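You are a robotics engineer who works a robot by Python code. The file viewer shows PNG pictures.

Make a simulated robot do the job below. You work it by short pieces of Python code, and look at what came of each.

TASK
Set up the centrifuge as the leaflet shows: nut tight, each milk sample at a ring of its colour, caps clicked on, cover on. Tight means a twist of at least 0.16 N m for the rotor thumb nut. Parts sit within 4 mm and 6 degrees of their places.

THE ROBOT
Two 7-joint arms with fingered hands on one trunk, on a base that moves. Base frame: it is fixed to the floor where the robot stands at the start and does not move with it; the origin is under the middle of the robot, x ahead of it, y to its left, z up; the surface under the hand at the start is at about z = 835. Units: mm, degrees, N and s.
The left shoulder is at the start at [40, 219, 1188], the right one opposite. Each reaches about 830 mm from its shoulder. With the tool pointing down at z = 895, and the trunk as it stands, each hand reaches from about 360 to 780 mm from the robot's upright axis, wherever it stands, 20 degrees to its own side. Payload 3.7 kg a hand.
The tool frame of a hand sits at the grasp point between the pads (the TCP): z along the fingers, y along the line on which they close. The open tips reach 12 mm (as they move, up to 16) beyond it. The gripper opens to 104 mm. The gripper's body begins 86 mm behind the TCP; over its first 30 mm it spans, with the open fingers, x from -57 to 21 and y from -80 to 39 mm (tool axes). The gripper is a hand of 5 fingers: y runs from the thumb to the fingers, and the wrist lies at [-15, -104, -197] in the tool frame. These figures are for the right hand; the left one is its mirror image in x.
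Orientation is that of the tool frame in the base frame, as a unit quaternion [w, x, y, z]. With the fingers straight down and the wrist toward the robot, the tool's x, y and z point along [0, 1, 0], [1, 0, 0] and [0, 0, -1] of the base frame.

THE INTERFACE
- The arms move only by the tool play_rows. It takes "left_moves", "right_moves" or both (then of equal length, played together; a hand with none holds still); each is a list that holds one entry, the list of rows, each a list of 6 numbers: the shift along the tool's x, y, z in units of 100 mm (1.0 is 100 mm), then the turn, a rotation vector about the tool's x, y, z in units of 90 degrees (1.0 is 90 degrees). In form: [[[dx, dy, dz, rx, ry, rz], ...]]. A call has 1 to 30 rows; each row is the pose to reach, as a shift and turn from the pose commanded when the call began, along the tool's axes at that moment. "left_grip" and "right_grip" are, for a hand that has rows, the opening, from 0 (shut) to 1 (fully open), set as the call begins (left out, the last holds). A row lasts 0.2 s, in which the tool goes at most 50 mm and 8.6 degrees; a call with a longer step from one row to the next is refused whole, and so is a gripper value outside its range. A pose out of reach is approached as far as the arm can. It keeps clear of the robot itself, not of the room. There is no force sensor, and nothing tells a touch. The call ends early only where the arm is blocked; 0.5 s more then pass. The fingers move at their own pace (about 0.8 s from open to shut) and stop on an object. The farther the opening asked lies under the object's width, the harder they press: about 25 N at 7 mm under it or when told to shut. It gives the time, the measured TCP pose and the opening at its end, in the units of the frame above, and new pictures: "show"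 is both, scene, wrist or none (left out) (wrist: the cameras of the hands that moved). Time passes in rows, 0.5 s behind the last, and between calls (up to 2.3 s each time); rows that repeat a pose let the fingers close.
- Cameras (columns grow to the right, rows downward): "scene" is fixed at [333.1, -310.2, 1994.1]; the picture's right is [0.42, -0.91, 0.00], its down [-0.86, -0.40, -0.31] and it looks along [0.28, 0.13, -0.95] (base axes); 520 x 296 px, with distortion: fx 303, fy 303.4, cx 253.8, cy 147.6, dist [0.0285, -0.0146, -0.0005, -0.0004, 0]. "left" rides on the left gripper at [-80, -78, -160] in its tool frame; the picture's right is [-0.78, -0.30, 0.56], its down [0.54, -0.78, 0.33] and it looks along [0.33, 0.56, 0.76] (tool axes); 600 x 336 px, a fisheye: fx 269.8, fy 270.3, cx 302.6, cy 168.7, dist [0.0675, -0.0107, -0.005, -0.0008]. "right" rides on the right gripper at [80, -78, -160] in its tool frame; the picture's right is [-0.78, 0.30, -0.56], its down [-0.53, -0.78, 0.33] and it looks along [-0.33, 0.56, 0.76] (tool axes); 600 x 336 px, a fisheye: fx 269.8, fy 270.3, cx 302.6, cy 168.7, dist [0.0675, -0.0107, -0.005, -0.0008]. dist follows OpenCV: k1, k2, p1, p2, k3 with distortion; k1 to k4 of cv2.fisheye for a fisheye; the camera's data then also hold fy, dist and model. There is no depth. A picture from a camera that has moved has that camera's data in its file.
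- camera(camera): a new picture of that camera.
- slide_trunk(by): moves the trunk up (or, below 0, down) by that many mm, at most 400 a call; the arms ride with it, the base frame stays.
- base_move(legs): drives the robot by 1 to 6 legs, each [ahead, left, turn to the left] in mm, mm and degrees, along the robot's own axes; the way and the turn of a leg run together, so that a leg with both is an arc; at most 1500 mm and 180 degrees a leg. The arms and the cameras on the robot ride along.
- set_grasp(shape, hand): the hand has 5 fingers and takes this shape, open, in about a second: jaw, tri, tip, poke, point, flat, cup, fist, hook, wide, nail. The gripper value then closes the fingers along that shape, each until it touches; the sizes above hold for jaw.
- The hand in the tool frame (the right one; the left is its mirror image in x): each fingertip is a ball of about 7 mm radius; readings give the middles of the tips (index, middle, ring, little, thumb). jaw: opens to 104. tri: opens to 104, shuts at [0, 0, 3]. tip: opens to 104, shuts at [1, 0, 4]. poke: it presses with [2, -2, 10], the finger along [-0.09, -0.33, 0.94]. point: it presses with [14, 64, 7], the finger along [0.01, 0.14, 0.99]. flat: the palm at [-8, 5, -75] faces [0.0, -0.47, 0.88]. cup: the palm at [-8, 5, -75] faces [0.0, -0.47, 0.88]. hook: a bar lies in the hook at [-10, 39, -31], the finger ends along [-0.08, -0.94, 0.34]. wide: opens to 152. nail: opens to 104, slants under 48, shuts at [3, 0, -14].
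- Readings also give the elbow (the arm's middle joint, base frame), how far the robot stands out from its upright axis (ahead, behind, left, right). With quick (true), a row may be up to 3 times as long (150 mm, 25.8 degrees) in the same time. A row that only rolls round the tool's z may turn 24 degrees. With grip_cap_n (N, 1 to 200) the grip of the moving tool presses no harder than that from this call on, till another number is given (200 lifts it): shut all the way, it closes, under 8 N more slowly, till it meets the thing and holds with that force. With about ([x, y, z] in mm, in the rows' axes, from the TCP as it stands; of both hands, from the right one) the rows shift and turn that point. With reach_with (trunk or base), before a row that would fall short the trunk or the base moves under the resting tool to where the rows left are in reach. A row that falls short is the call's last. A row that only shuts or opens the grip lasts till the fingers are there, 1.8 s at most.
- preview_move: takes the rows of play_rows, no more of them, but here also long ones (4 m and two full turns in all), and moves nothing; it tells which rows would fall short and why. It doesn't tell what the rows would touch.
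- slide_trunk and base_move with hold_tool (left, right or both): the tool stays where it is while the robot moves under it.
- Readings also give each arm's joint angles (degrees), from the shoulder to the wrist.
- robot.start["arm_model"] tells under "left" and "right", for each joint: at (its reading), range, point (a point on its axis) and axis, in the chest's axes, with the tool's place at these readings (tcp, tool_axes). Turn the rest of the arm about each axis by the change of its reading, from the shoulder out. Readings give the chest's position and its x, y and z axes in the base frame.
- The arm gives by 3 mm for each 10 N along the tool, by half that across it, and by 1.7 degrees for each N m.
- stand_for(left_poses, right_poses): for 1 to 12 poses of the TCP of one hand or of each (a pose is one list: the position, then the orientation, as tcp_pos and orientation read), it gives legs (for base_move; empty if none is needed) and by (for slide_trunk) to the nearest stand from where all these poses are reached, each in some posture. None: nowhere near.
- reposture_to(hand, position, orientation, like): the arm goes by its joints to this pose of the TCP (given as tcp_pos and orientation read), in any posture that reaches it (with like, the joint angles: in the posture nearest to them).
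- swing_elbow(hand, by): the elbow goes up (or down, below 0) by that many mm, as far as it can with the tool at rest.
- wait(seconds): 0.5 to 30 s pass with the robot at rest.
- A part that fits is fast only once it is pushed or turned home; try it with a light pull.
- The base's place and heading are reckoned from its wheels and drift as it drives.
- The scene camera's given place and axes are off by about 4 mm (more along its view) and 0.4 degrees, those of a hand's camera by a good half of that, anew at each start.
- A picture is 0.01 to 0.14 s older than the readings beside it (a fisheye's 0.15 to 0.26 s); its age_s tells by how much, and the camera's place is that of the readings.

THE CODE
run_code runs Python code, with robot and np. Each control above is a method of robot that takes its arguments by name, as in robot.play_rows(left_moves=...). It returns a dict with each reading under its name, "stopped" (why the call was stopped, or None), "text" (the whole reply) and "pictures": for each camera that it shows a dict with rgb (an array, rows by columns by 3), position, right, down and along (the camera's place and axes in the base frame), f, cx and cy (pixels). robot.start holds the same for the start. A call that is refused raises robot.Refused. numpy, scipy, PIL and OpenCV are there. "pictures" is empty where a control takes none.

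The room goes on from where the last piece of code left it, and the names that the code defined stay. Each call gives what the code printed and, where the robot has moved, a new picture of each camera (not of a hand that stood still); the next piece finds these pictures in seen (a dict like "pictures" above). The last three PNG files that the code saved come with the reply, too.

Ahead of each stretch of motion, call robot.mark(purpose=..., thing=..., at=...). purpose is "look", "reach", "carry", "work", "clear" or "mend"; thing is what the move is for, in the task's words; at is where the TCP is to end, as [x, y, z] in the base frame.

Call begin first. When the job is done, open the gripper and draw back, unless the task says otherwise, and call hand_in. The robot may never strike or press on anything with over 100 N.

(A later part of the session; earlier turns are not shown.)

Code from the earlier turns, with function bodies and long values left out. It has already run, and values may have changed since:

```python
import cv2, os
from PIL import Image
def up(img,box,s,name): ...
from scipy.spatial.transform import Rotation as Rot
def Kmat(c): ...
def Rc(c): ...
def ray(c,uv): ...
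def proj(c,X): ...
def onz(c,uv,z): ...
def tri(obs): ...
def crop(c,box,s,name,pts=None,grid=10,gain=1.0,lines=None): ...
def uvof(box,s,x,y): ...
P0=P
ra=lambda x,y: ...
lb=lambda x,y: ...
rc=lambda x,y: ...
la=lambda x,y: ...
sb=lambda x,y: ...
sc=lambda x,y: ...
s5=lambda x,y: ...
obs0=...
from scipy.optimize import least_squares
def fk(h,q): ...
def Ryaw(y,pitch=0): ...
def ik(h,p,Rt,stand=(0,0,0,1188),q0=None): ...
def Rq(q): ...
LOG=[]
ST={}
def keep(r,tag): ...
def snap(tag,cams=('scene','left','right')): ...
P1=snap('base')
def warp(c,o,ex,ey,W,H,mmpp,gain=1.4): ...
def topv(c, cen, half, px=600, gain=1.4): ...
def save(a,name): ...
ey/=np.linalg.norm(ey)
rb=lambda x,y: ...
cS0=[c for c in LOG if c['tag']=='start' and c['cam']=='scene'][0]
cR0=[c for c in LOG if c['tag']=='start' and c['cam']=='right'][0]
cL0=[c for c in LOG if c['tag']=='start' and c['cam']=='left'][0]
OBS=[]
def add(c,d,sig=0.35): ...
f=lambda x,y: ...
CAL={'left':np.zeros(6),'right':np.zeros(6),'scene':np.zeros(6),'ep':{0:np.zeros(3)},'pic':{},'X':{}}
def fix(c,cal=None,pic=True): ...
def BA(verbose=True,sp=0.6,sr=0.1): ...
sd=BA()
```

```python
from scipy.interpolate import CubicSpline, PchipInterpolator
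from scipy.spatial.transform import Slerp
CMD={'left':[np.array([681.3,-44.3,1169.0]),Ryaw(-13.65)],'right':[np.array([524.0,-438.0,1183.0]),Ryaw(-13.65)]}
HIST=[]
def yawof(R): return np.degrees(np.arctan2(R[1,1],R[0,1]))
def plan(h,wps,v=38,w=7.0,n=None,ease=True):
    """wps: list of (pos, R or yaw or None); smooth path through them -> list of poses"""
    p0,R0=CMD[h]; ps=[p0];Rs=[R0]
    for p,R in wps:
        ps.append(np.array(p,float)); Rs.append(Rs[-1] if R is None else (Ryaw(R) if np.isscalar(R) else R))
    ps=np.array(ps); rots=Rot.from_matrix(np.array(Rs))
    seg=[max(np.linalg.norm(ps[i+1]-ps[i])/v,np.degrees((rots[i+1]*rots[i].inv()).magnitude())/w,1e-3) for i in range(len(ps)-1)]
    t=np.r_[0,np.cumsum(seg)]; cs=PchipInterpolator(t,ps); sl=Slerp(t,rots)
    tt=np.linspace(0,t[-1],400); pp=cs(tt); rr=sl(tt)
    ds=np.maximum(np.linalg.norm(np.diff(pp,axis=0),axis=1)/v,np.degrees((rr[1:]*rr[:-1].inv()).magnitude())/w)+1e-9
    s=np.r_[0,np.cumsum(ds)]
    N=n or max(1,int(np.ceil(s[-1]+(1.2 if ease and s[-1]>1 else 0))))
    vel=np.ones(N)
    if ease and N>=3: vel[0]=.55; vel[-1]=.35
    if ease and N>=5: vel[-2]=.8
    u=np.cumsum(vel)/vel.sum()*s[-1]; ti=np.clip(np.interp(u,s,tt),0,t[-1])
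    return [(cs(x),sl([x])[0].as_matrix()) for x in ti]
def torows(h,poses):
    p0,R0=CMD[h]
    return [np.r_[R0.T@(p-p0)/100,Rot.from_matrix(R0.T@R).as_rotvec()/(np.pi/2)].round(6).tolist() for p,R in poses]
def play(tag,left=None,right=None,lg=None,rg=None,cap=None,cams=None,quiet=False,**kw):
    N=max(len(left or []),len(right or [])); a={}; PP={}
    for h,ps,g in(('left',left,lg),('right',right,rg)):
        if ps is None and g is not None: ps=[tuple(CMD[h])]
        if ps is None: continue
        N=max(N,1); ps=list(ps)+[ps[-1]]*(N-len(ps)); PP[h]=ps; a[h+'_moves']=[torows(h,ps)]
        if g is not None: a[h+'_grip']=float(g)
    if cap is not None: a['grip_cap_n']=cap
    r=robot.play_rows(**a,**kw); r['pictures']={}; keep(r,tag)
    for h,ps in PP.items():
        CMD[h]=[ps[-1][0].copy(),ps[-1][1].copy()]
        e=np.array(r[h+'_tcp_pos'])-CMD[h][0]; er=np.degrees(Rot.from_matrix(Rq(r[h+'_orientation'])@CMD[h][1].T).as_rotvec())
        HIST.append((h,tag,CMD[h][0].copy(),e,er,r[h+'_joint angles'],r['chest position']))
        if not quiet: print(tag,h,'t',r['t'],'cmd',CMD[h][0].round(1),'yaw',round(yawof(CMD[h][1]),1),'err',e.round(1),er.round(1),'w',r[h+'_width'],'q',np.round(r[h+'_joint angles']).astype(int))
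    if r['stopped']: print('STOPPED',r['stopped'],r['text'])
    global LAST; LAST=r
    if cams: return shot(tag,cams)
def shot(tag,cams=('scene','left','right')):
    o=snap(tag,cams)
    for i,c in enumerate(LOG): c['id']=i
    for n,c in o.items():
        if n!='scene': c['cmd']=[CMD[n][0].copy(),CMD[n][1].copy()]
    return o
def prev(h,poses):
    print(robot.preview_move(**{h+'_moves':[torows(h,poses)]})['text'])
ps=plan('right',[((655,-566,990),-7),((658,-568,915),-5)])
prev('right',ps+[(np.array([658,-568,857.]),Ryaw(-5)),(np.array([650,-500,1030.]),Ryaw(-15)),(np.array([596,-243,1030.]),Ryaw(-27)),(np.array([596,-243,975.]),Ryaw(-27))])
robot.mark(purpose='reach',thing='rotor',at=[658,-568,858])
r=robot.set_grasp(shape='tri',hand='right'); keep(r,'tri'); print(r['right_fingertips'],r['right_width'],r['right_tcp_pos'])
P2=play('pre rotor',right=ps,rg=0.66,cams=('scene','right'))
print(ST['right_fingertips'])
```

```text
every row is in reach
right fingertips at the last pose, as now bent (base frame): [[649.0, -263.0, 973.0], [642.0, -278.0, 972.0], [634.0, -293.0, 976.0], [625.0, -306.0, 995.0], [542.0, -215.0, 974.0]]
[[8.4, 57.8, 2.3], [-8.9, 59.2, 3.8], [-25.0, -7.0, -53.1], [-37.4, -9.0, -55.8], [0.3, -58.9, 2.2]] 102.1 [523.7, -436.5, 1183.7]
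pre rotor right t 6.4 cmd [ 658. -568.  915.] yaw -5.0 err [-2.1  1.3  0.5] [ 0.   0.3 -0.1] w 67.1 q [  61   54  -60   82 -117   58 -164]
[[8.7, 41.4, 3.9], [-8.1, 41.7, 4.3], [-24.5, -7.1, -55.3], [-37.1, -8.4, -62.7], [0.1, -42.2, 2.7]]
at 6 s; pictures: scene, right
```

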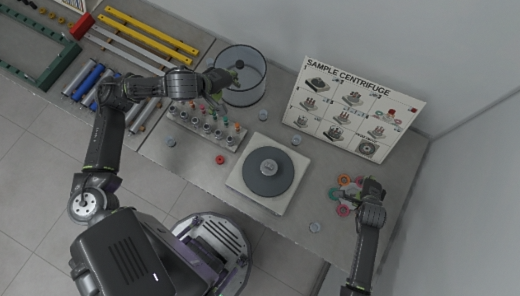

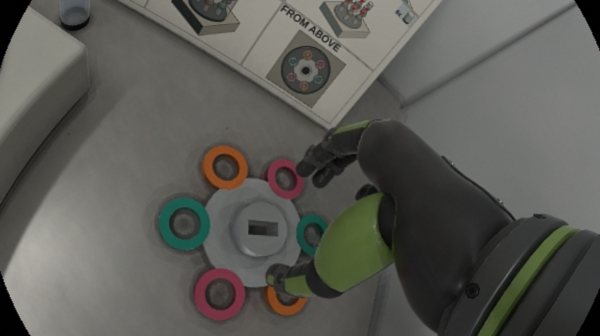

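```python
c=P2['right']; print(c['position'],c['tcp'],Rq(c['q']).T@(c['position']-c['tcp']))
crop(c,(150,135,340,330),6,'a.png',gain=1.5)
crop(c,(160,0,440,130),5,'b.png',gain=1.5)
```

```text
[ 587.2 -481.4 1075.2] [ 655.9 -566.7  915.5] [  78.81  -76.92 -159.29]
at 6 s; pictures: a.png, b.png
```

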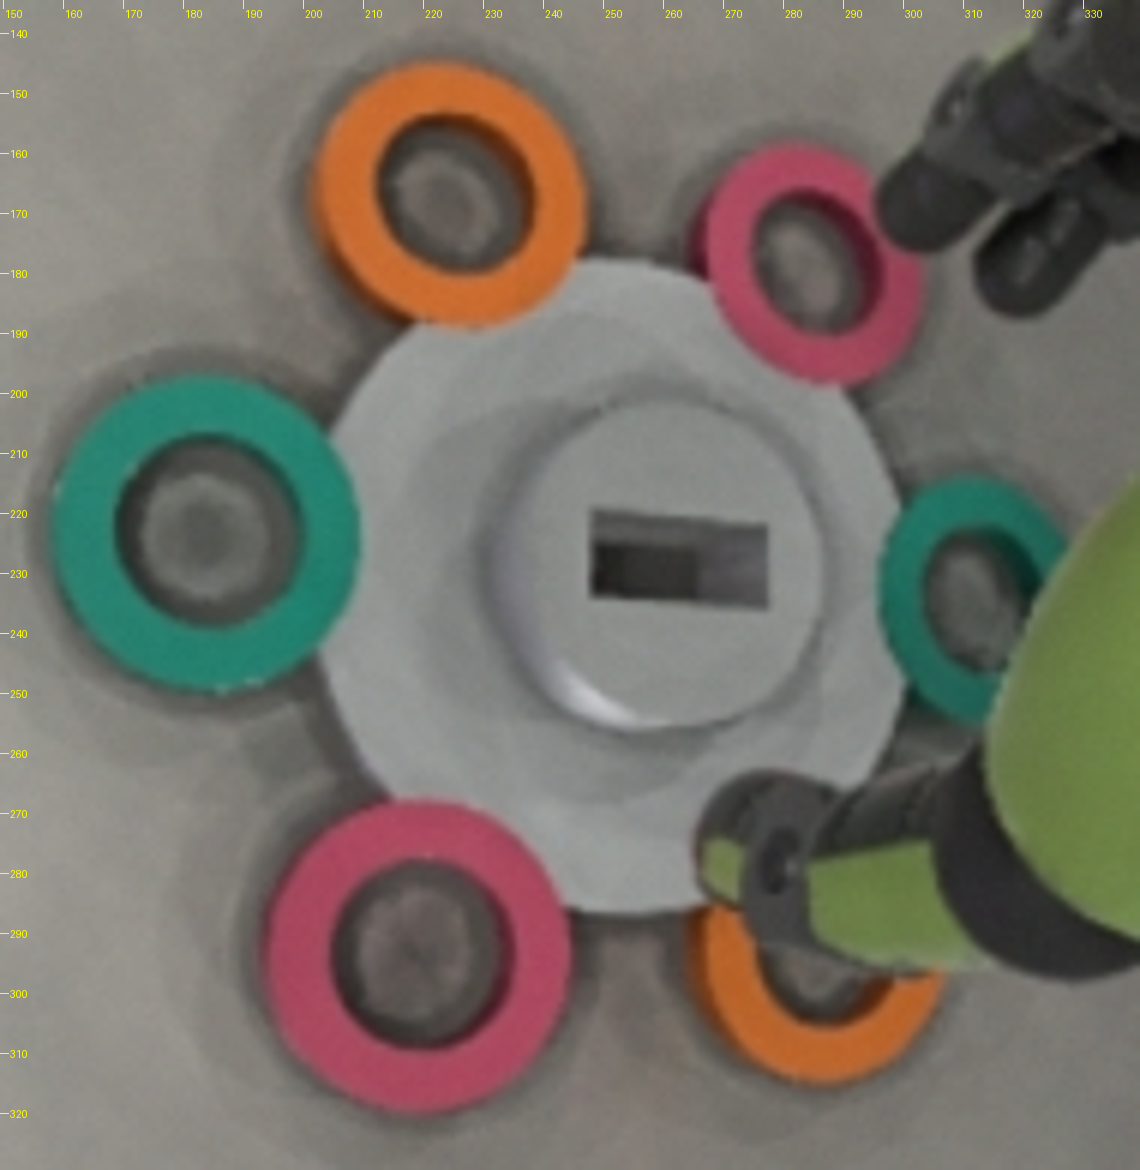

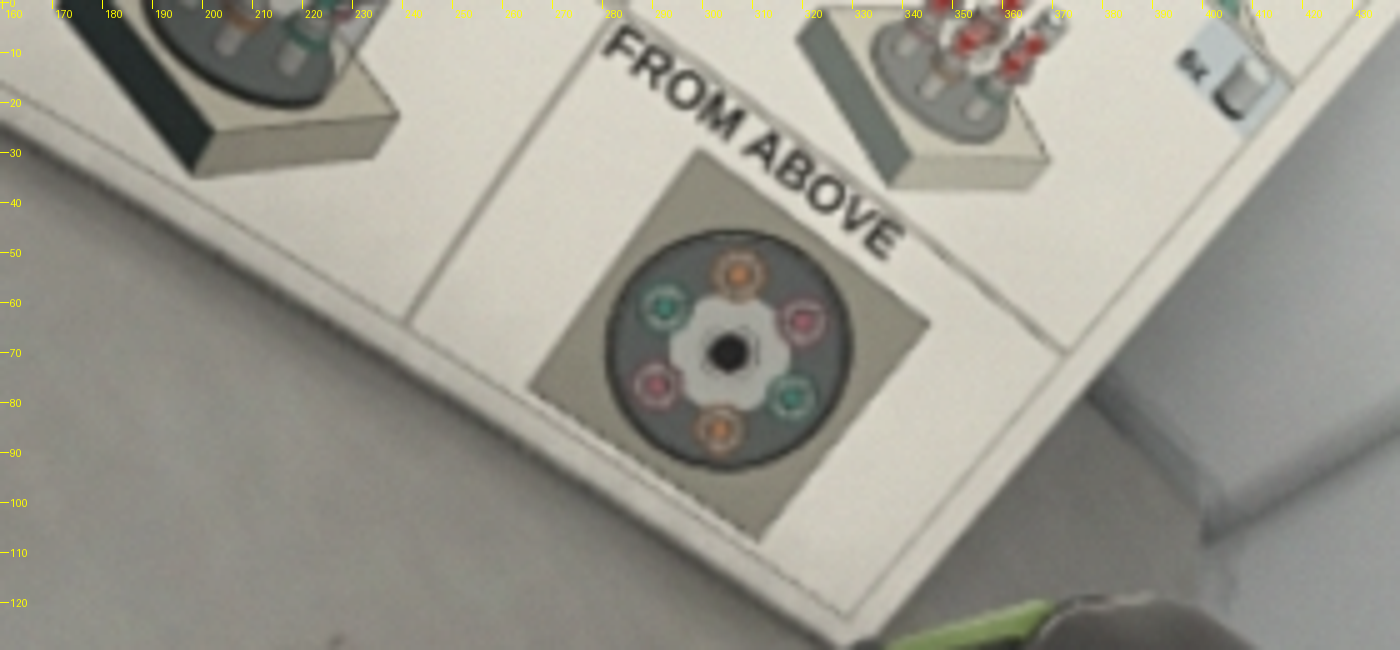

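```python
from scipy.ndimage import map_coordinates, gaussian_filter1d, spline_filter
_SPL={}
def samp(c,uv):
    k=id(c['rgb'])
    if k not in _SPL: _SPL[k]=(c['rgb'],[spline_filter(c['rgb'][...,j].astype(float),3,mode='nearest') for j in range(3)])
    return np.stack([map_coordinates(a,[uv[...,1],uv[...,0]],order=3,prefilter=False,mode='nearest') for a in _SPL[k][1]],-1)
def circ(cen,r,n=48,R=np.eye(3),a0=0,a1=360):
    a=np.radians(np.linspace(a0,a1,n,endpoint=(a1-a0)<360)); d=np.c_[np.cos(a),np.sin(a),0*a]@R.T
    return np.array(cen)+r*d, np.c_[-np.sin(a),np.cos(a),0*a]@R.T
def seg(a,b,n=8,m=0.15):
    a=np.array(a,float);b=np.array(b,float);t=np.linspace(m,1-m,n)[:,None]
    return a+(b-a)*t,np.tile((b-a)/np.linalg.norm(b-a),(n,1))
def arcs(c,cen,r,kind,n=20,R=np.eye(3),half=80):
    v=R.T@(np.array(cen)-c['position']); az=np.degrees(np.arctan2(v[1],v[0]))+(0 if kind=='far' else 180)
    return circ(cen,r,n,R,az-half,az+half)
def sides(c,cen,r,z0,z1,n=6,R=np.eye(3)):
    v=R.T@(np.array(cen)-c['position']); az=np.arctan2(v[1],v[0]); D=np.hypot(v[0],v[1]); b=np.arccos(np.clip(-r/D,-1,1)); o=[]
    for s in(1,-1):
        d=np.array([np.cos(az+s*b),np.sin(az+s*b),0])*r
        o.append(seg(np.array(cen)+R@(d+[0,0,z0]),np.array(cen)+R@(d+[0,0,z1]),n,0.05))
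    return np.vstack([o[0][0],o[1][0]]),np.vstack([o[0][1],o[1][1]])
def measure(c,X,T,w,minG=4,mask=None):
    uv=proj(c,X); t=proj(c,X+0.05*T)-uv; t/=np.linalg.norm(t,axis=1)[:,None]+1e-12; nn=np.c_[-t[:,1],t[:,0]]
    s=np.arange(-w-1,w+1.01,0.125)
    pr=sum(samp(c,uv[:,None]+nn[:,None]*s[None,:,None]+t[:,None]*o) for o in(-.7,0,.7))/3
    g=np.linalg.norm(gaussian_filter1d(pr,2,axis=1,order=1,mode='nearest'),axis=2)*8/1.732
    pk=(g>=np.roll(g,1,1))&(g>=np.roll(g,-1,1))&(np.abs(s)<=w)[None]
    sc_=g*pk*np.exp(-.5*(s/(0.8*w))**2); k=sc_.argmax(1); i=np.arange(len(k)); k=np.clip(k,1,len(s)-2)
    a,b,d=g[i,k-1],g[i,k],g[i,k+1]; off=s[k]+0.125*np.clip(0.5*(a-d)/(a-2*b+d-1e-9),-1,1)
    H,W=c['rgb'].shape[:2]
    ok=(sc_.max(1)>0)&(b>minG)&(uv[:,0]>2)&(uv[:,0]<W-3)&(uv[:,1]>2)&(uv[:,1]<H-3)
    if mask is not None: ok&=~mask(c,uv)
    return uv+nn*off[:,None],nn,ok*np.sqrt(np.clip(b/15,0,1))
def efit(model,x0,cs,sig,ws=(4,2.5,1.5,1.2),mask=None,minG=4,x_prior=None):
    x0=np.array(x0,float); x=x0.copy(); sig=np.array(sig,float); fr=sig>0; xp=x0 if x_prior is None else np.array(x_prior,float)
    def M(x,c):
        e=model(x,c); return np.vstack([a for a,b in e]),np.vstack([b for a,b in e])
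    for w in ws:
        ms=[measure(c,*M(x,c),w,minG,mask) for c in cs]
        def f(y):
            z=x.copy(); z[fr]=y
            return np.r_[np.concatenate([((proj(c,M(z,c)[0])-m[0])*m[1]).sum(1)*m[2]/max(0.3,w/4) for c,m in zip(cs,ms)]),(y-xp[fr])/sig[fr]]
        s=least_squares(f,x[fr],loss='cauchy',max_nfev=15,diff_step=None); x[fr]=s.x
    res=[((proj(c,M(x,c)[0])-m[0])*m[1]).sum(1)[m[2]>0] for c,m in zip(cs,ms)]
    sd=np.zeros(len(x)); sd[fr]=np.sqrt(np.diag(np.linalg.inv(s.jac.T@s.jac+1e-9*np.eye(fr.sum()))))
    global FIT; FIT=dict(sd=sd,n=[(int((np.abs(r)<.5).sum()),len(m[2])) for r,m in zip(res,ms)],med=[round(float(np.median(np.abs(r))),2) if len(r) else None for r in res])
    return x
def over(model,x,c,size=600,pad=10,gain=1.5,box=None):
    e=model(x,c); uv=proj(c,np.vstack([a for a,b in e])); H,W=c['rgb'].shape[:2]
    if box is None:
        lo=uv.min(0)-pad;hi=uv.max(0)+pad; m=(lo+hi)/2; hw=(hi-lo).max()/2; box=(m[0]-hw,m[1]-hw,m[0]+hw,m[1]+hw)
    s=size/(box[2]-box[0]); Hh=int(round((box[3]-box[1])*s))
    A=np.array([[s,0,-box[0]*s],[0,s,-box[1]*s]])
    a=np.clip(cv2.warpAffine(c['rgb'],A,(size,Hh),flags=cv2.INTER_CUBIC)*float(gain),0,255).astype(np.uint8)
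    for p in uv: cv2.circle(a,(int(round((p[0]-box[0])*s*16)),int(round((p[1]-box[1])*s*16))),22,(0,255,255),-1,cv2.LINE_AA,4)
    return a
def Rtilt(a,b,yaw=0): return Rot.from_rotvec(np.radians([a,b,0])).as_matrix()@Rot.from_euler('z',yaw,degrees=True).as_matrix()
# rotor: x,y,z(ring top),yaw(slot),tiltx,tilty, pitch radius, ri, ro, hub top above ring top, hub r, slot half l, half w
def m_rotor(x,c):
    R=Rtilt(x[4],x[5],x[3]); o=x[:3]; e=[]
    for k in range(6):
        p=o+R@np.array([np.cos(k*np.pi/3),np.sin(k*np.pi/3),0])*x[6]
        e+=[circ(p,x[7],24,R),circ(p,x[8],36,R)]
    t=o+R[:,2]*x[9]; e.append(arcs(c,t,x[10],'far',20,R))
    K=[t+R@np.array([a*x[11],b*x[12],0]) for a,b in((1,1),(-1,1),(-1,-1),(1,-1))]
    e+=[seg(K[i],K[(i+1)%4],8 if i%2==0 else 5) for i in range(4)]
    return e
c2=fix(P2['right']); c1=fix(P1['right']); cl=fix(P1['left'])
x0=[658,-568.5,843,-72,0,0,66.5,14,23,15,24,15,7]
for cs,sg in(([c2],[9,9,0,5,0,0,3,3,3,4,3,3,3]),([c1],[9,9,0,5,0,0,3,3,3,4,3,3,3]),([c2,c1,cl,fix(cS0)],[9,9,9,5,0,0,3,3,3,4,3,3,3])):
    xr=efit(m_rotor,x0,cs,sg); print(xr,FIT['n'],FIT['med'],FIT['sd'])
save(np.hstack([over(m_rotor,xr,c2,800),over(m_rotor,xr,c1,800)]),'a.png')
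```

```text
[ 658.49 -568.16  843.    -71.79    0.      0.     66.87   13.72   22.24   15.2    24.22   14.76    6.48] [(340, 406)] [0.14] [0.03 0.04 0.   0.03 0.   0.   0.04 0.04 0.03 0.2  0.13 0.1  0.1 ]
[ 658.84 -569.2   843.    -71.62    0.      0.     66.34   13.37   21.88   15.45   23.71   14.17    6.31] [(392, 406)] [0.11] [0.07 0.07 0.   0.06 0.   0.   0.08 0.08 0.07 0.41 0.28 0.26 0.19]
[ 657.76 -567.34  845.66  -71.8     0.      0.     66.15   13.55   21.99   14.93   23.91   14.56    6.37] [(334, 406), (344, 406), (241, 406), (352, 406)] [0.15, 0.21, 0.18, 0.19] [0.05 0.07 0.14 0.03 0.   0.   0.04 0.03 0.03 0.2  0.12 0.13 0.08]
at 6 s; pictures: a.png
```

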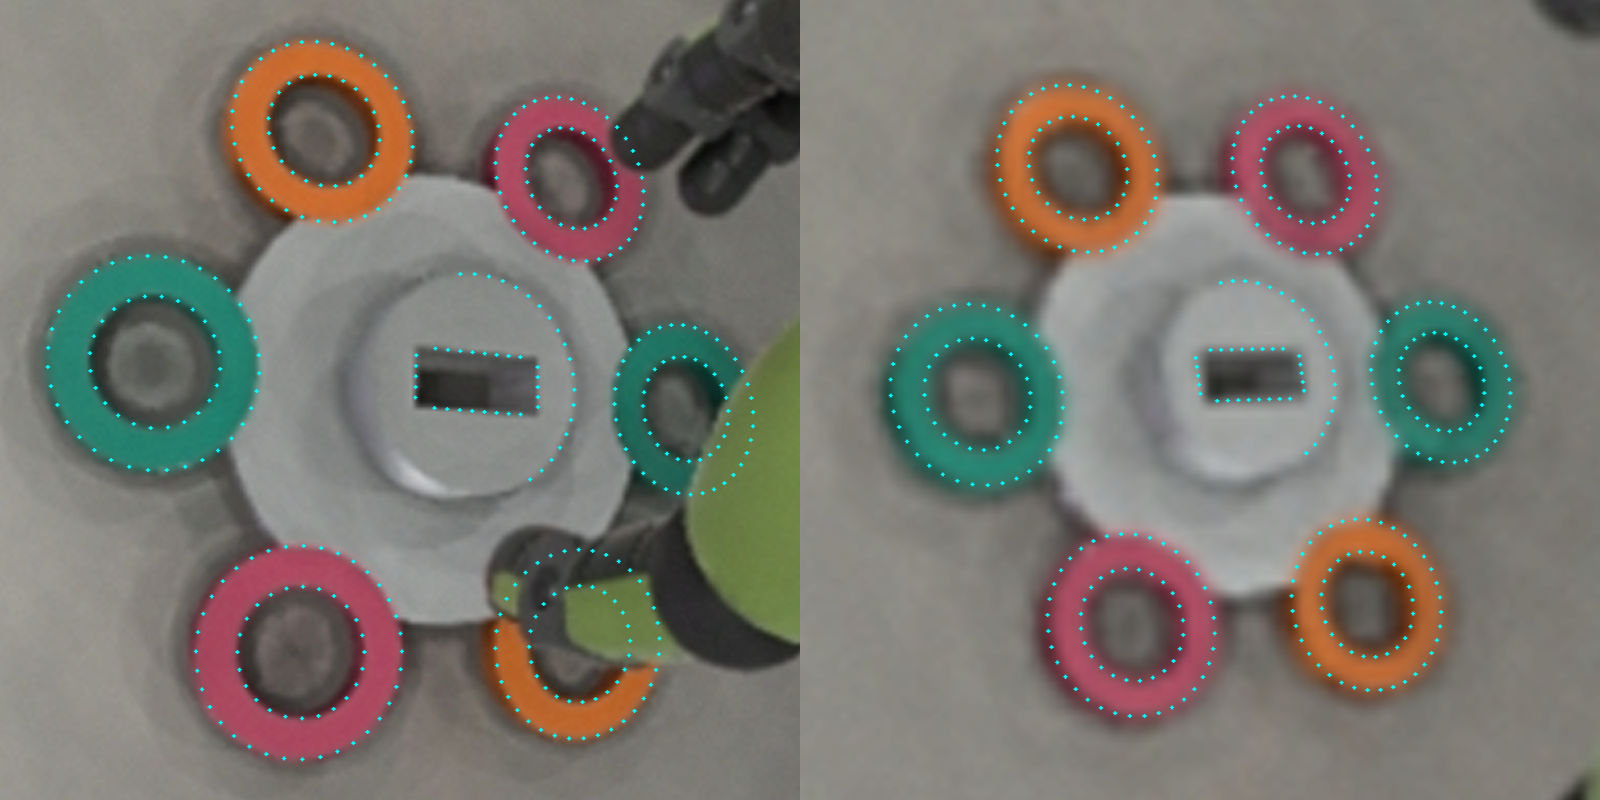

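```python
OP=lambda w:(w+1.5)/104
play('down rotor',right=plan('right',[((657.8,-567.3,858.5),-5)],v=25),rg=OP(61))
robot.mark(purpose='carry',thing='rotor',at=[596,-243,975])
P3=play('grip rotor',rg=0,cap=20,cams=('right',))
print(ST['right_fingertips'])
c3=fix(P3['right']); print(c3['position'])
xg=efit(m_rotor,xr,[c3],[9,9,9,5,3,3,0,0,0,0,0,0,0]); print(xg,FIT['n'],FIT['med'])
save(over(m_rotor,xg,c3,800),'a.png')
```

```text
down rotor right t 7.5 cmd [ 657.8 -567.3  858.5] yaw -5.0 err [-2.2  3.   1.5] [ 0.2  0.3 -0. ] w 61.1 q [  56   52  -61   78 -120   51 -164]
grip rotor right t 10.4 cmd [ 657.8 -567.3  858.5] yaw -5.0 err [-2.1  3.   2. ] [ 0.   0.3 -0.1] w 0.0 q [  56   52  -61   78 -120   51 -164]
[[8.4, 3.1, 3.6], [-9.2, 2.9, 4.3], [-24.5, -7.1, -55.3], [-36.2, -8.3, -60.9], [0.4, -5.7, 3.1]]
[ 586.84 -479.69 1020.91]
[ 662.48 -567.06  839.5   -74.85   -1.1     1.16   66.15   13.55   21.99   14.93   23.91   14.56    6.37] [(30, 406)] [0.36]
at 10 s; pictures: scene, right, a.png
```

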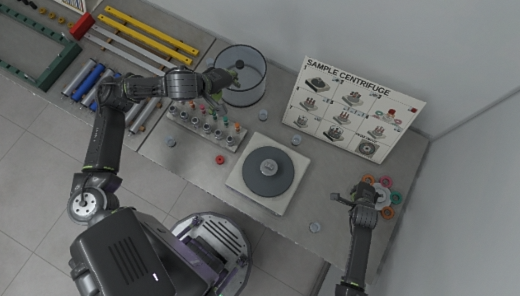

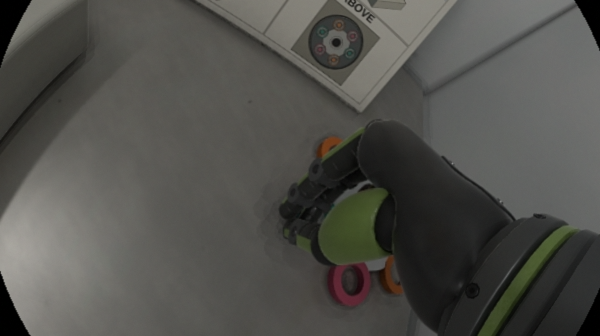

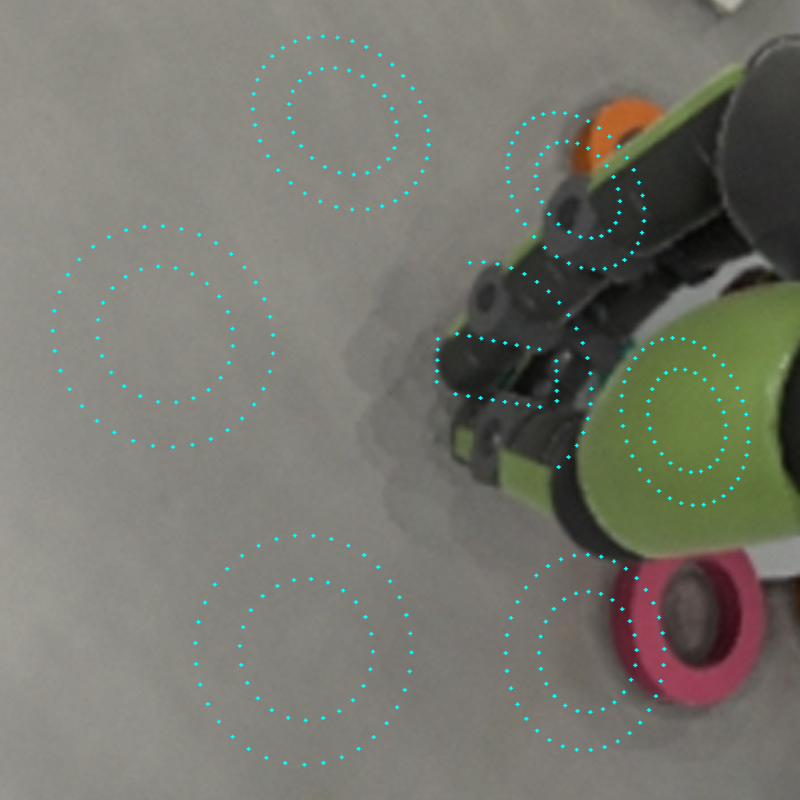

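```python
P3.update(shot('after slip',('scene',)))
def tips(c,ft):
    # tool pose from the camera's own data and the nominal mount
    return np.array(ft)
RM={'right':Rq(LOG[1]['q']).T@Rc(LOG[1]),'left':Rq(LOG[2]['q']).T@Rc(LOG[2])}
TM={'right':np.array([80,-78,-160.]),'left':np.array([-80,-78,-160.])}
def toolof(c):
    R=Rc(c)@RM[c['cam']].T; return np.array(c['position'])-R@TM[c['cam']],R
def m_tips(ft,c0):
    p,R=toolof(c0)
    def m(x,c):
        e=[]
        for t in ft:
            X=p+R@(np.array(t)+x[:3]); v=X-c['position']; v/=np.linalg.norm(v); a=np.cross(v,[0,0,1]);a/=np.linalg.norm(a)
            e.append(circ(X,x[3],24,np.c_[a,np.cross(v,a),v]))
        return e
    return m
for c in (P2['right'],P3['right']): print(toolof(c)[0],c['tcp'],c['cmd'][0])
a=over(m_tips([[8.7,41.4,3.9],[-8.1,41.7,4.3],[0.1,-42.2,2.7]],P2['right']),[0,0,0,7],fix(P2['right']),700,gain=2,pad=20)
b=over(m_tips([[8.4,3.1,3.6],[-9.2,2.9,4.3],[0.4,-5.7,3.1]],P3['right']),[0,0,0,7],fix(P3['right']),700,gain=2.2,pad=45)
save(np.hstack([a,b]),'a.png')
crop(P3['scene'],(330,150,440,250),10,'b.png',gain=1.5)
```

```text
[ 657.02 -568.13  914.93] [ 655.9 -566.7  915.5] [ 658. -568.  915.]
[ 656.65 -565.83  859.93] [ 655.7 -564.3  860.5] [ 657.8 -567.3  858.5]
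at 10 s; pictures: a.png, b.png
```

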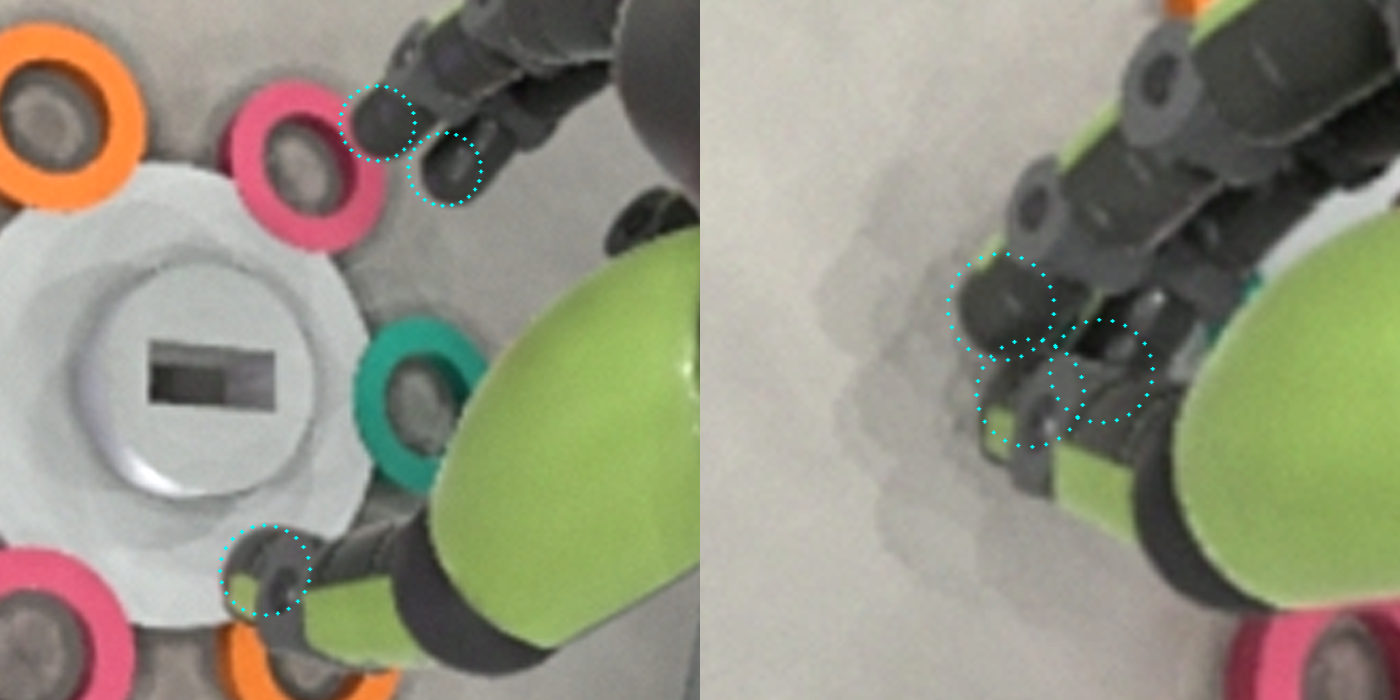

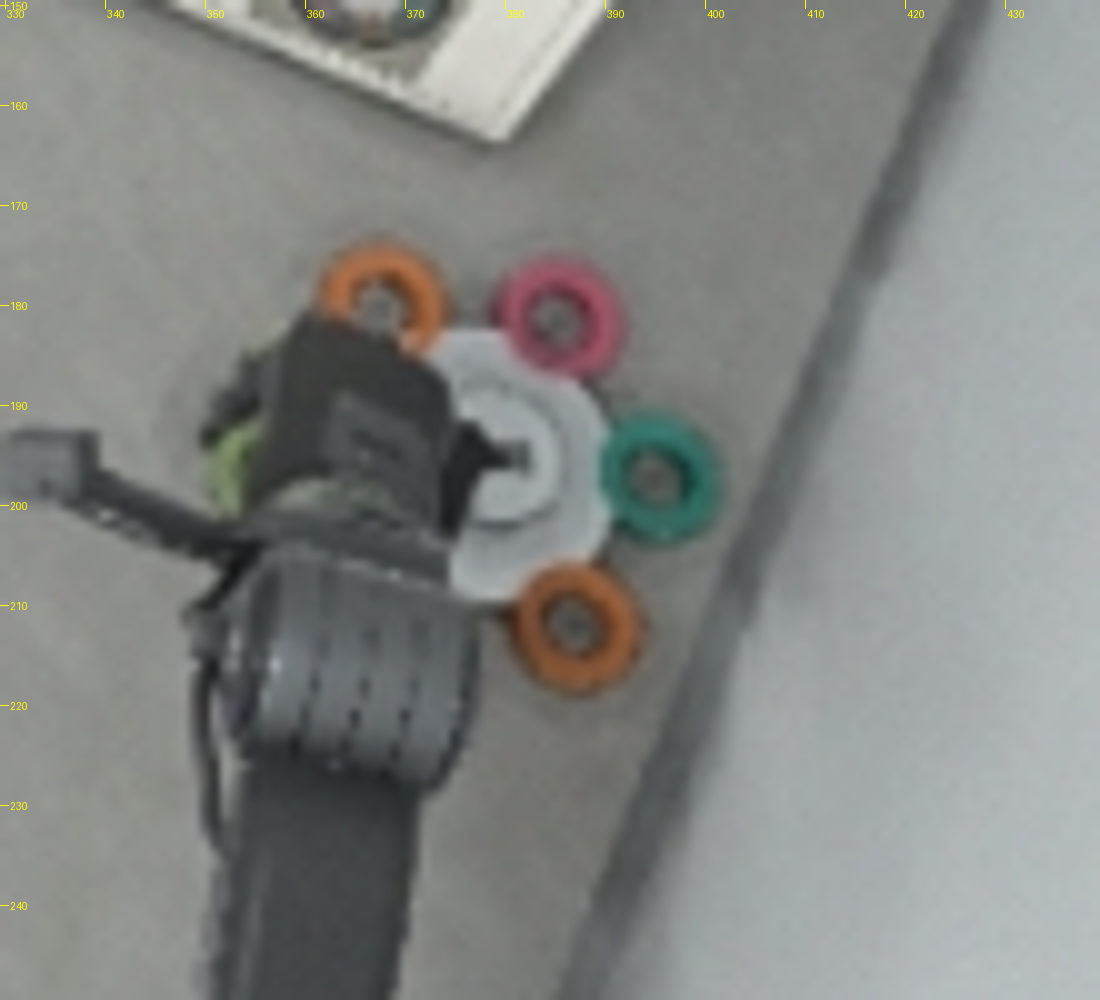

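```python
cs=fix(P3['scene']); cs0=fix(cS0)
xs0=efit(m_rotor,xr,[cs0],[9,9,0,5,0,0,0,0,0,0,0,0,0]); print(xs0,FIT['n'])
g=onz(cs,uvof((330,150),10,558,320),845.7)+onz(cs,uvof((330,150),10,573,628),845.7)
g=onz(cs,uvof((330,150),10,380,303),845.7)+onz(cs,uvof((330,150),10,573,628),845.7)
x1=xr.copy(); x1[:2]=g[:2]/2
xs1=efit(m_rotor,x1,[cs],[9,9,0,5,0,0,0,0,0,0,0,0,0],ws=(1.5,1.2)); print(xs1,FIT['n'])
x1[:4]=xr[:4]+xs1[:4]-xs0[:4]; print(x1)
x1b=efit(m_rotor,x1,[c3],[3,3,0,1,0,0,0,0,0,0,0,0,0],ws=(2,1.2)); print(x1b,FIT['n'])
save(over(m_rotor,x1,c3,800),'a.png')
st=(157.5,-95.1,-13.6,1188)
for p,y in[((x1[0],x1[1],856),-14),((x1[0],x1[1],856),-20),((596,-243,1030),-36),((596,-243,1030),-42)]:
    q,e=ik('right',p,Ryaw(y),st); print(p,y,q,e)
print(ST['stands out'],ST['right_elbow'])
ps=plan('right',[((662,-577,895),-6),((x1[0],x1[1],895),-15)])
prev('right',ps+[(np.array([x1[0],x1[1],856.]),Ryaw(-15)),(np.array([650,-500,1030.]),Ryaw(-25)),(np.array([596,-243,1030.]),Ryaw(-37)),(np.array([596,-243,975.]),Ryaw(-37))])
```

```text
[ 657.75 -567.99  845.66  -71.81    0.      0.     66.15   13.55   21.99   14.93   23.91   14.56    6.37] [(354, 406)]
[ 697.57 -653.94  845.66  -69.7     0.      0.     66.15   13.55   21.99   14.93   23.91   14.56    6.37] [(275, 406)]
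[ 697.59 -653.28  845.66  -69.68    0.      0.     66.15   13.55   21.99   14.93   23.91   14.56    6.37]
[ 697.16 -652.38  845.66  -69.63    0.      0.     66.15   13.55   21.99   14.93   23.91   14.56    6.37] [(96, 406)]
(np.float64(697.5881050756848), np.float64(-653.2835219187094), 856) -14 [  80.64   45.3  -102.88   50.94  -90.23   33.82 -169.  ] 4.076783108640759
(np.float64(697.5881050756848), np.float64(-653.2835219187094), 856) -20 [  62.38   42.73  -60.29   51.16 -120.07   49.06 -166.08] 0.006012708854670983
(596, -243, 1030) -36 [  86.73   18.98  -79.29  110.15 -126.05  112.    -77.16] 0.003607585321299502
(596, -243, 1030) -42 [  90.73   17.58  -83.66  108.11 -121.7   112.    -69.57] 0.004132745670353491
[647.0, 322.0, 484.0, 532.0] [256.0, -591.0, 1085.1]
every row is in reach
right fingertips at the last pose, as now bent (base frame): [[603.0, -237.0, 972.0], [591.0, -251.0, 972.0], [574.0, -257.0, 1031.0], [566.0, -266.0, 1037.0], [589.0, -238.0, 973.0]]
at 10 s; pictures: scene, a.png
```

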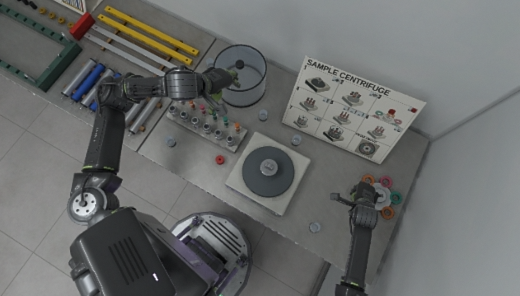

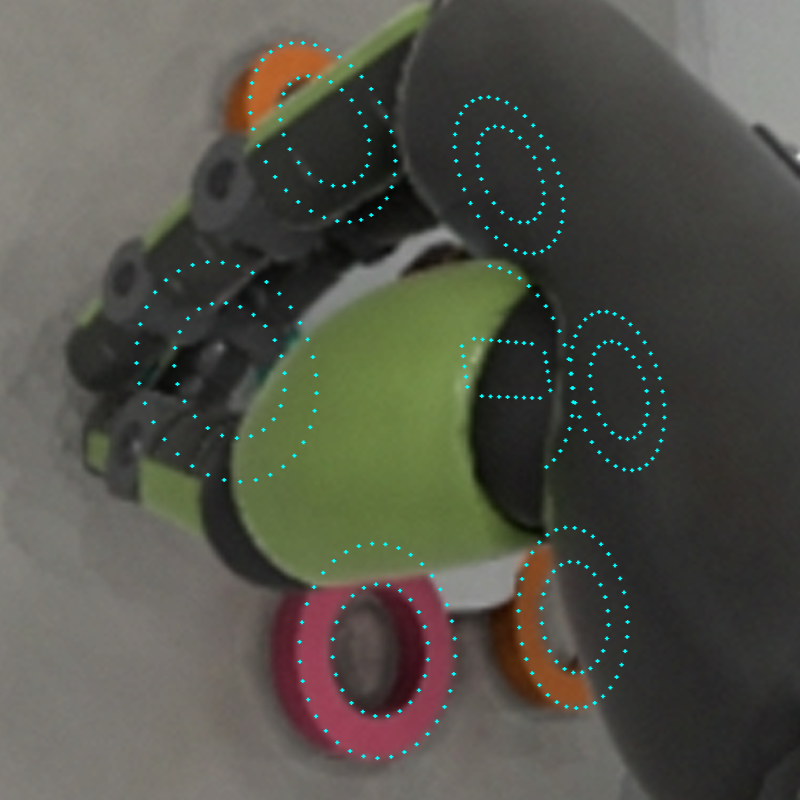

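```python
robot.mark(purpose='mend',thing='rotor',at=[697.5,-653,856])
ps=plan('right',[((661,-574,890),-6),((697.5,-653,888),-20)],v=28)
P4=play('pre rotor 2',right=ps,rg=OP(60),cams=('right',))
c4=fix(P4['right']); print(toolof(P4['right'])[0],ST['right_fingertips'])
def m_rotor2(x,c):
    R=Rtilt(x[4],x[5],x[3]); o=x[:3]; e=m_rotor(x,c)
    for k in range(6):
        p=o+R@np.array([np.cos(k*np.pi/3),np.sin(k*np.pi/3),0])*x[6]-R[:,2]*x[13]
        e+=[arcs(c,p,x[7],'far',10,R,50),arcs(c,p,x[8],'near',12,R,50)]
    return e
x4=efit(m_rotor2,np.r_[x1,8],[c4],[9,9,9,5,0,0,0,1,1,1,1,1,1,3],ws=(2.5,1.5,1.2)); print(x4,FIT['n'])
save(over(m_rotor2,x4,c4,1000),'a.png')
```

```text
pre rotor 2 right t 12.0 cmd [ 697.5 -653.   888. ] yaw -20.0 err [-2.1 -0.6  0.6] [ 0.3  0.5 -0. ] w 61.6 q [  65   45  -60   56 -120   54 -165]
[ 695.91 -653.51  888.06] [[7.8, 37.7, 2.9], [-8.9, 38.5, 3.7], [-24.5, -7.1, -55.3], [-36.1, -7.9, -61.7], [0.3, -39.1, 2.6]]
[ 697.94 -655.94  845.2   -70.29    0.      0.     66.15   12.42   22.7    15.51   24.82   14.56    6.36   10.28] [(150, 538)]
at 12 s; pictures: scene, right, a.png
```

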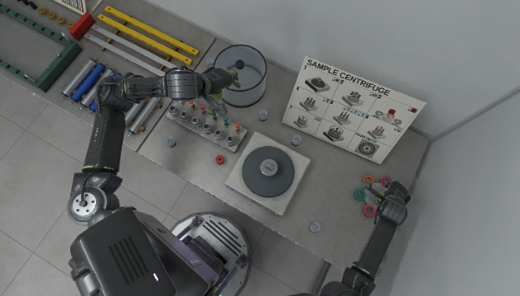

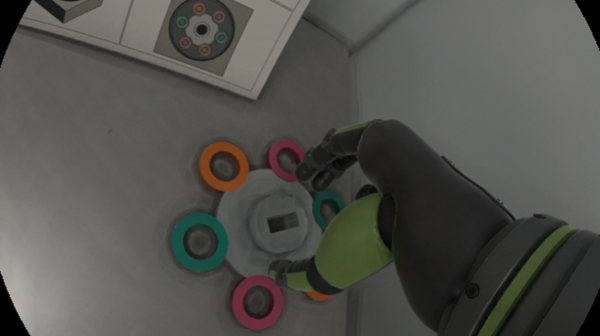

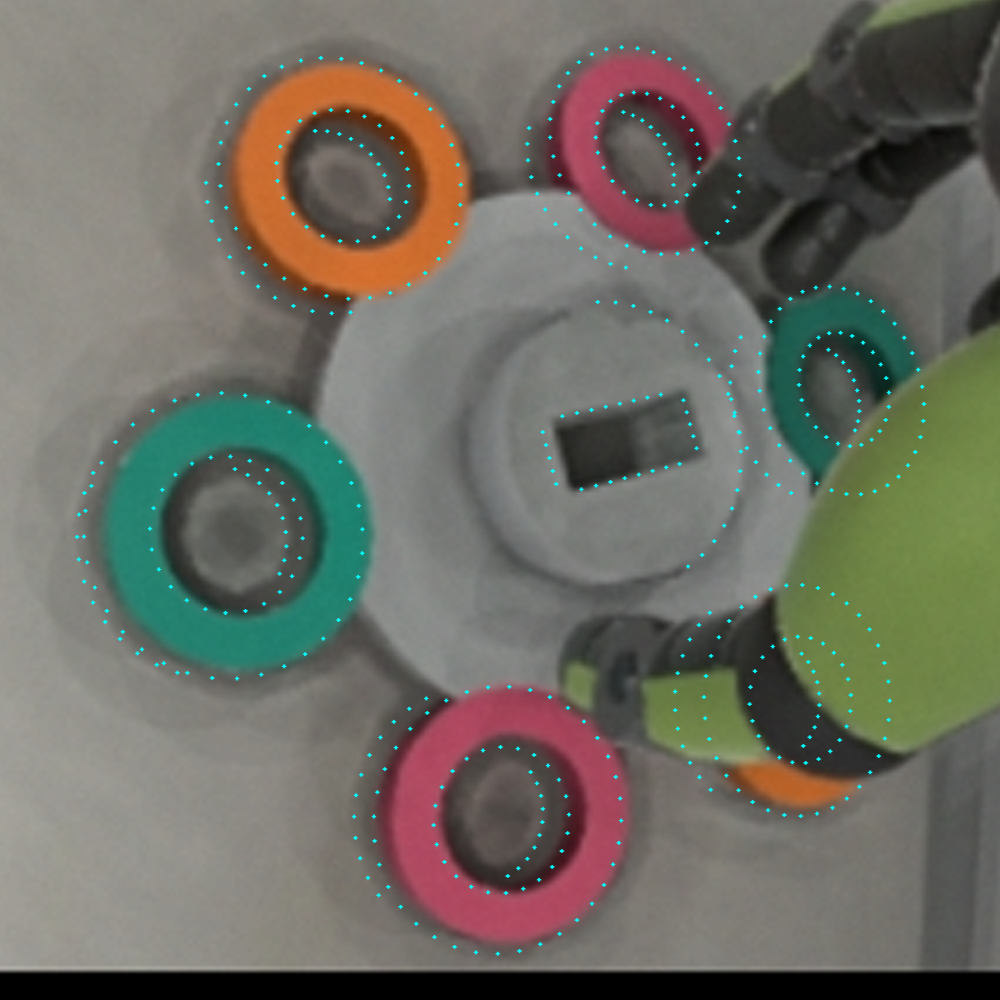

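```python
print(seen['right']['position'],P4['right']['position'],seen['right']['age_s'],P4['right']['age_s'],np.abs(seen['right']['rgb'].astype(float)-P4['right']['rgb']).mean())
x4=efit(m_rotor,x1,[c4],[9,9,2,5,0,0,0,0,0,0,0,0,0],ws=(7,5,3,1.5,1.2),minG=8); print(x4,FIT['n'])
x4=efit(m_rotor2,np.r_[x4,8],[c4],[9,9,9,5,0,0,0,1,1,1,1,1,1,3],ws=(1.5,1.2,1)); print(x4,FIT['n'])
P4.update(shot('pre rotor 2',('scene',)))
print(efit(m_rotor,x4[:13],[fix(P4['scene'])],[9,9,0,5,0,0,0,0,0,0,0,0,0],ws=(1.5,1.2)),FIT['n'])
save(over(m_rotor2,x4,c4,1000),'a.png')
```

```text
[ 651.2 -551.8 1048.5] [ 651.2 -551.8 1048.5] 0.232 0.232 7.0748412698412695
[ 698.94 -658.9   843.45  -70.26    0.      0.     66.15   13.55   21.99   14.93   23.91   14.56    6.37] [(263, 406)]
[ 698.95 -658.96  843.31  -70.28    0.      0.     66.15   13.61   21.98   15.23   23.83   14.4     6.34    7.42] [(367, 538)]
[ 698.41 -655.14  843.31  -69.79    0.      0.     66.15   13.61   21.98   15.23   23.83   14.4     6.34] [(242, 406)]
at 12 s; pictures: a.png
```

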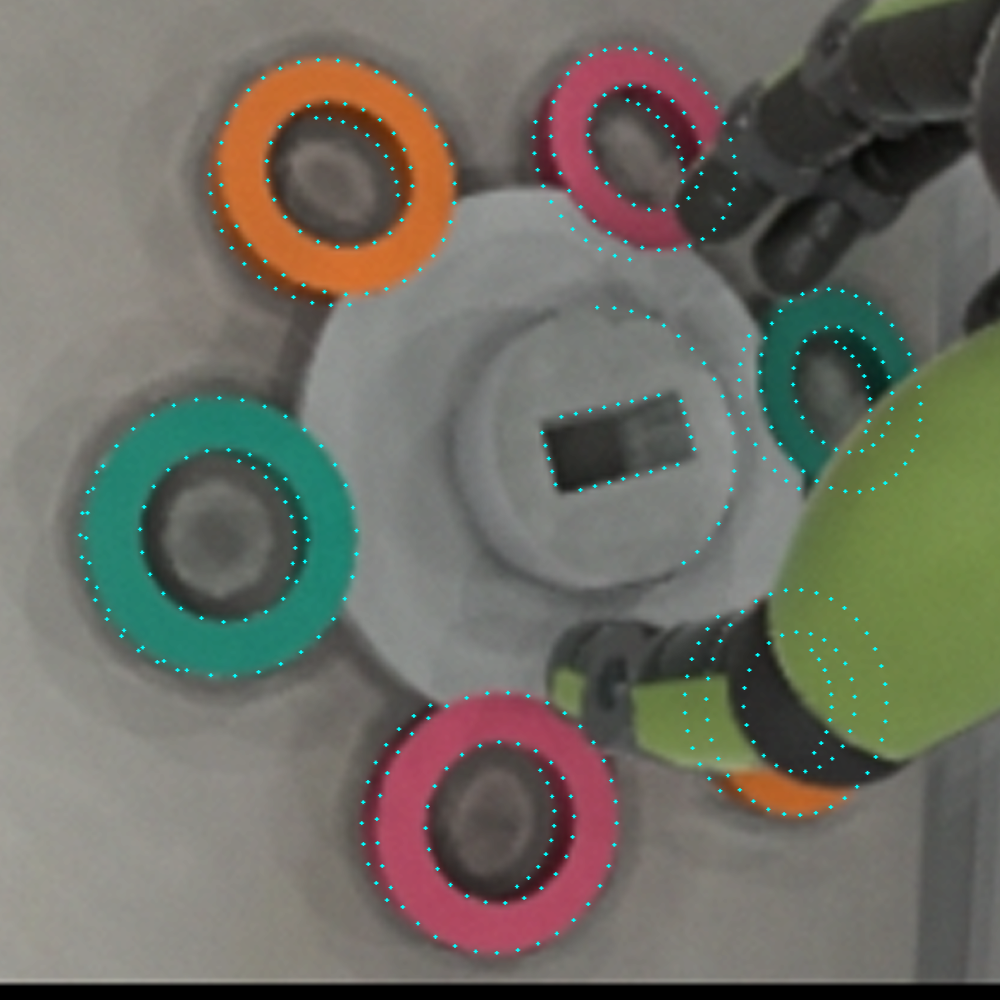

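```python
P5=shot('pre rotor 2b',('right',)); c5=fix(P5['right'])
print(P5['right']['position'],P5['right']['age_s'],np.abs(P5['right']['rgb'].astype(float)-P4['right']['rgb']).mean(),np.abs(P5['right']['rgb'].astype(float)-seen['right']['rgb']).mean(), robot.camera(camera='right')['text'])
x5=efit(m_rotor,x4[:13],[c5],[9,9,2,5,0,0,0,0,0,0,0,0,0],ws=(7,5,3,1.5,1.2),minG=8); print(x5,FIT['n'])
save(np.hstack([P4['right']['rgb'],P5['right']['rgb'],np.clip(128+3*(P5['right']['rgb'].astype(float)-P4['right']['rgb']),0,255).astype(np.uint8)]),'a.png')
print(os.listdir('pics'))
```

```text
[ 651.2 -551.8 1048.5] 0.232 6.348578042328042 1.0140641534391535 taken
[ 698.94 -658.9   843.41  -70.27    0.      0.     66.15   13.61   21.98   15.23   23.83   14.4     6.34] [(260, 406)]
['001_scene.png', '007_left.json', '015_scene.json', '020_scene.png', '014_right.json', '001_right.png', '028_right.json', '025_left.png', '015_right.json', '022_scene.json', '004_right.png', '019_scene.json', '009_scene.png', '004_right.json', '000_scene.png', '013_scene.png', '000_left.json', '006_scene.png', '018_right.png', '001_right.json', '015_right.png', '000_left.png', '009_scene.json', '002_scene.png', '022_right.png', '020_scene.json', '019_right.png', '000_scene.json', '015_left.png', '025_scene.json', '004_left.json', '004_left.png', '026_scene.png', '005_scene.png', '028_right.png', '013_scene.json', '005_scene.json', '026_scene.json', '009_right.json', '000_right.png', '025_left.json', '018_right.json', '015_scene.png', '001_left.png', '009_left.json', '024_right.png', '006_scene.json', '009_right.png', '001_left.json', '014_right.png', '022_left.json', '025_scene.png', '007_left.png', '015_left.json', '019_right.json', '025_right.json', '019_left.json', '019_left.png', '004_scene.json',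 '002_scene.json', '022_scene.png', '009_left.png', '004_scene.png', '027_right.json', '022_left.png', '024_right.json', '027_right.png', '008_right.json', '022_right.json', '001_scene.json', '025_right.png', '000_right.json', '008_right.png', '019_scene.png']
at 12 s; pictures: a.png
```

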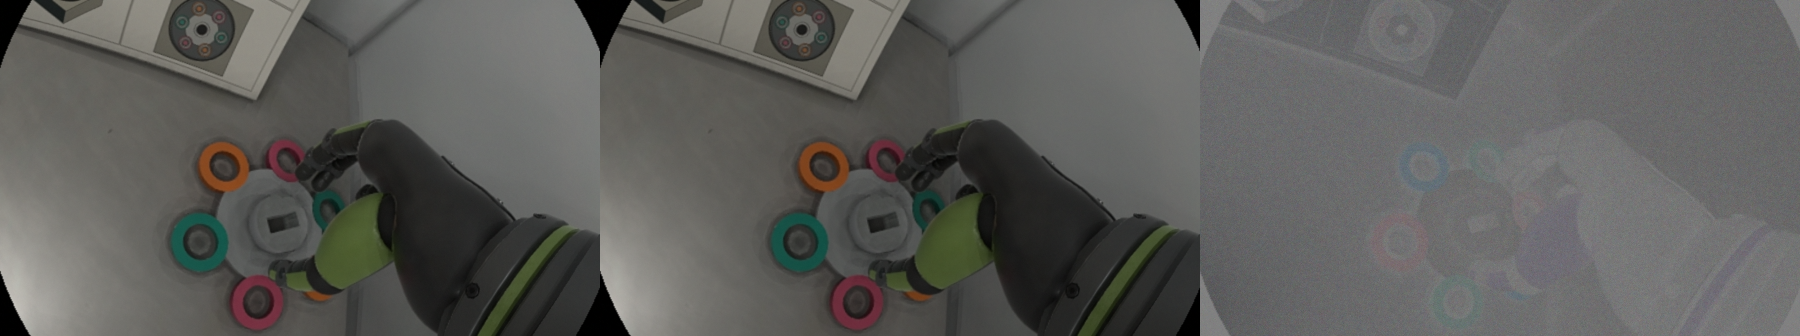

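```python
r=robot.wait(seconds=0.5); keep(r,'w'); print(r['t'],r['right_tcp_pos'],r['right_orientation'],r['left_tcp_pos'])
P5=shot('pre rotor 2c',('right','left')); c5=fix(P5['right']); print(toolof(P5['right'])[0],toolof(P5['left'])[0],toolof(P1['left'])[0],P5['right']['age_s'])
x5=efit(m_rotor,x4[:13],[c5],[9,9,2,5,0,0,0,0,0,0,0,0,0],ws=(7,5,3,1.5,1.2),minG=8); print(x5,FIT['n'])
d=cv2.phaseCorrelate(P5['left']['rgb'][...,1][:,420:].astype(np.float32),P1['left']['rgb'][...,1][:,420:].astype(np.float32)); print(d)
```

```text
12.5 [695.3, -653.1, 888.5] [-0.002, 0.819, 0.574, -0.003] [681.3, -44.4, 1170.3]
[ 694.97 -653.28  889.85] [ 680.71  -44.19 1168.95] [ 682.08  -45.28 1168.27] 0.244
[ 696.34 -653.82  845.48  -69.67    0.      0.     66.15   13.61   21.98   15.23   23.83   14.4     6.34] [(262, 406)]
((0.08252308555096022, 0.24202302299175926), 0.8588721670927825)
at 13 s; pictures: scene
```

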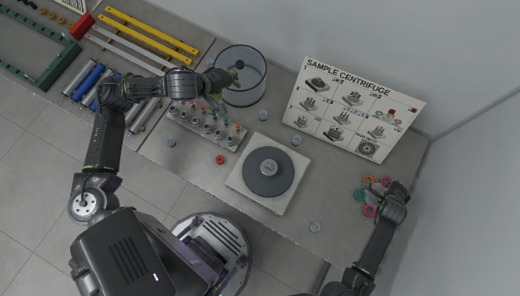

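```python
def plan(h,wps,v=40,w=7.0,n=None,ease=True,tail=1):
    p0,R0=CMD[h]; ps=[p0];Rs=[R0]
    for p,R in wps:
        ps.append(np.array(p,float)); Rs.append(Rs[-1] if R is None else (Ryaw(R) if np.isscalar(R) else R))
    ps=np.array(ps); rots=Rot.from_matrix(np.array(Rs))
    sg=[max(np.linalg.norm(ps[i+1]-ps[i])/v,np.degrees((rots[i+1]*rots[i].inv()).magnitude())/w,1e-3) for i in range(len(ps)-1)]
    t=np.r_[0,np.cumsum(sg)]; cs=PchipInterpolator(t,ps); sl=Slerp(t,rots)
    tt=np.linspace(0,t[-1],400); pp=cs(tt); rr=sl(tt)
    ds=np.maximum(np.linalg.norm(np.diff(pp,axis=0),axis=1)/v,np.degrees((rr[1:]*rr[:-1].inv()).magnitude())/w)+1e-9
    s=np.r_[0,np.cumsum(ds)]
    if not ease: vel=np.ones(n or max(1,int(np.ceil(s[-1]))))
    else:
        k=max(0,int(np.ceil(s[-1]-1.45))) if n is None else n
        vel=np.r_[.6,np.ones(k),.6,.25] if s[-1]>0.9 else np.r_[.7,.3]
        if tail: vel=np.r_[vel,.03,.002] if s[-1]>0.9 else np.r_[vel,.01]
    u=np.cumsum(vel)/vel.sum()*s[-1]; ti=np.clip(np.interp(u,s,tt),0,t[-1])
    return [(cs(x),sl([x])[0].as_matrix()) for x in ti]
tg=CMD['right'][0]+np.array([1.4,-0.5,-33.4])
P6=play('down rotor 2',right=plan('right',[(tg,None)],v=20),cams=('right',))
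c6=fix(P6['right']); x6=efit(m_rotor,x5,[c6],[9,9,2,5,0,0,0,0,0,0,0,0,0],ws=(5,3,1.5,1.2),minG=8); print(x6,FIT['n'])
def intool(c,X):
    p,R=toolof(c); return R.T@(np.array(X)-p)
print(toolof(P6['right'])[0],intool(P6['right'],x6[:3]),ST['right_fingertips'])
save(over(m_rotor,x6,c6,1000,gain=2),'a.png')
```

```text
down rotor 2 right t 13.8 cmd [ 698.9 -653.5  854.6] yaw -20.0 err [-2.4  1.3  0.2] [0.1 0.5 0. ] w 61.6 q [  62   43  -60   52 -120   49 -166]
[ 698.46 -652.82  844.3   -69.51    0.      0.     66.15   13.61   21.98   15.23   23.83   14.4     6.34] [(205, 406)]
[ 698.18 -652.47  854.98] [-0.22  0.49 10.67] [[7.8, 37.7, 2.9], [-8.9, 38.5, 3.7], [-24.5, -7.1, -55.3], [-36.1, -7.9, -61.7], [0.3, -39.1, 2.6]]
at 14 s; pictures: scene, right, a.png
```

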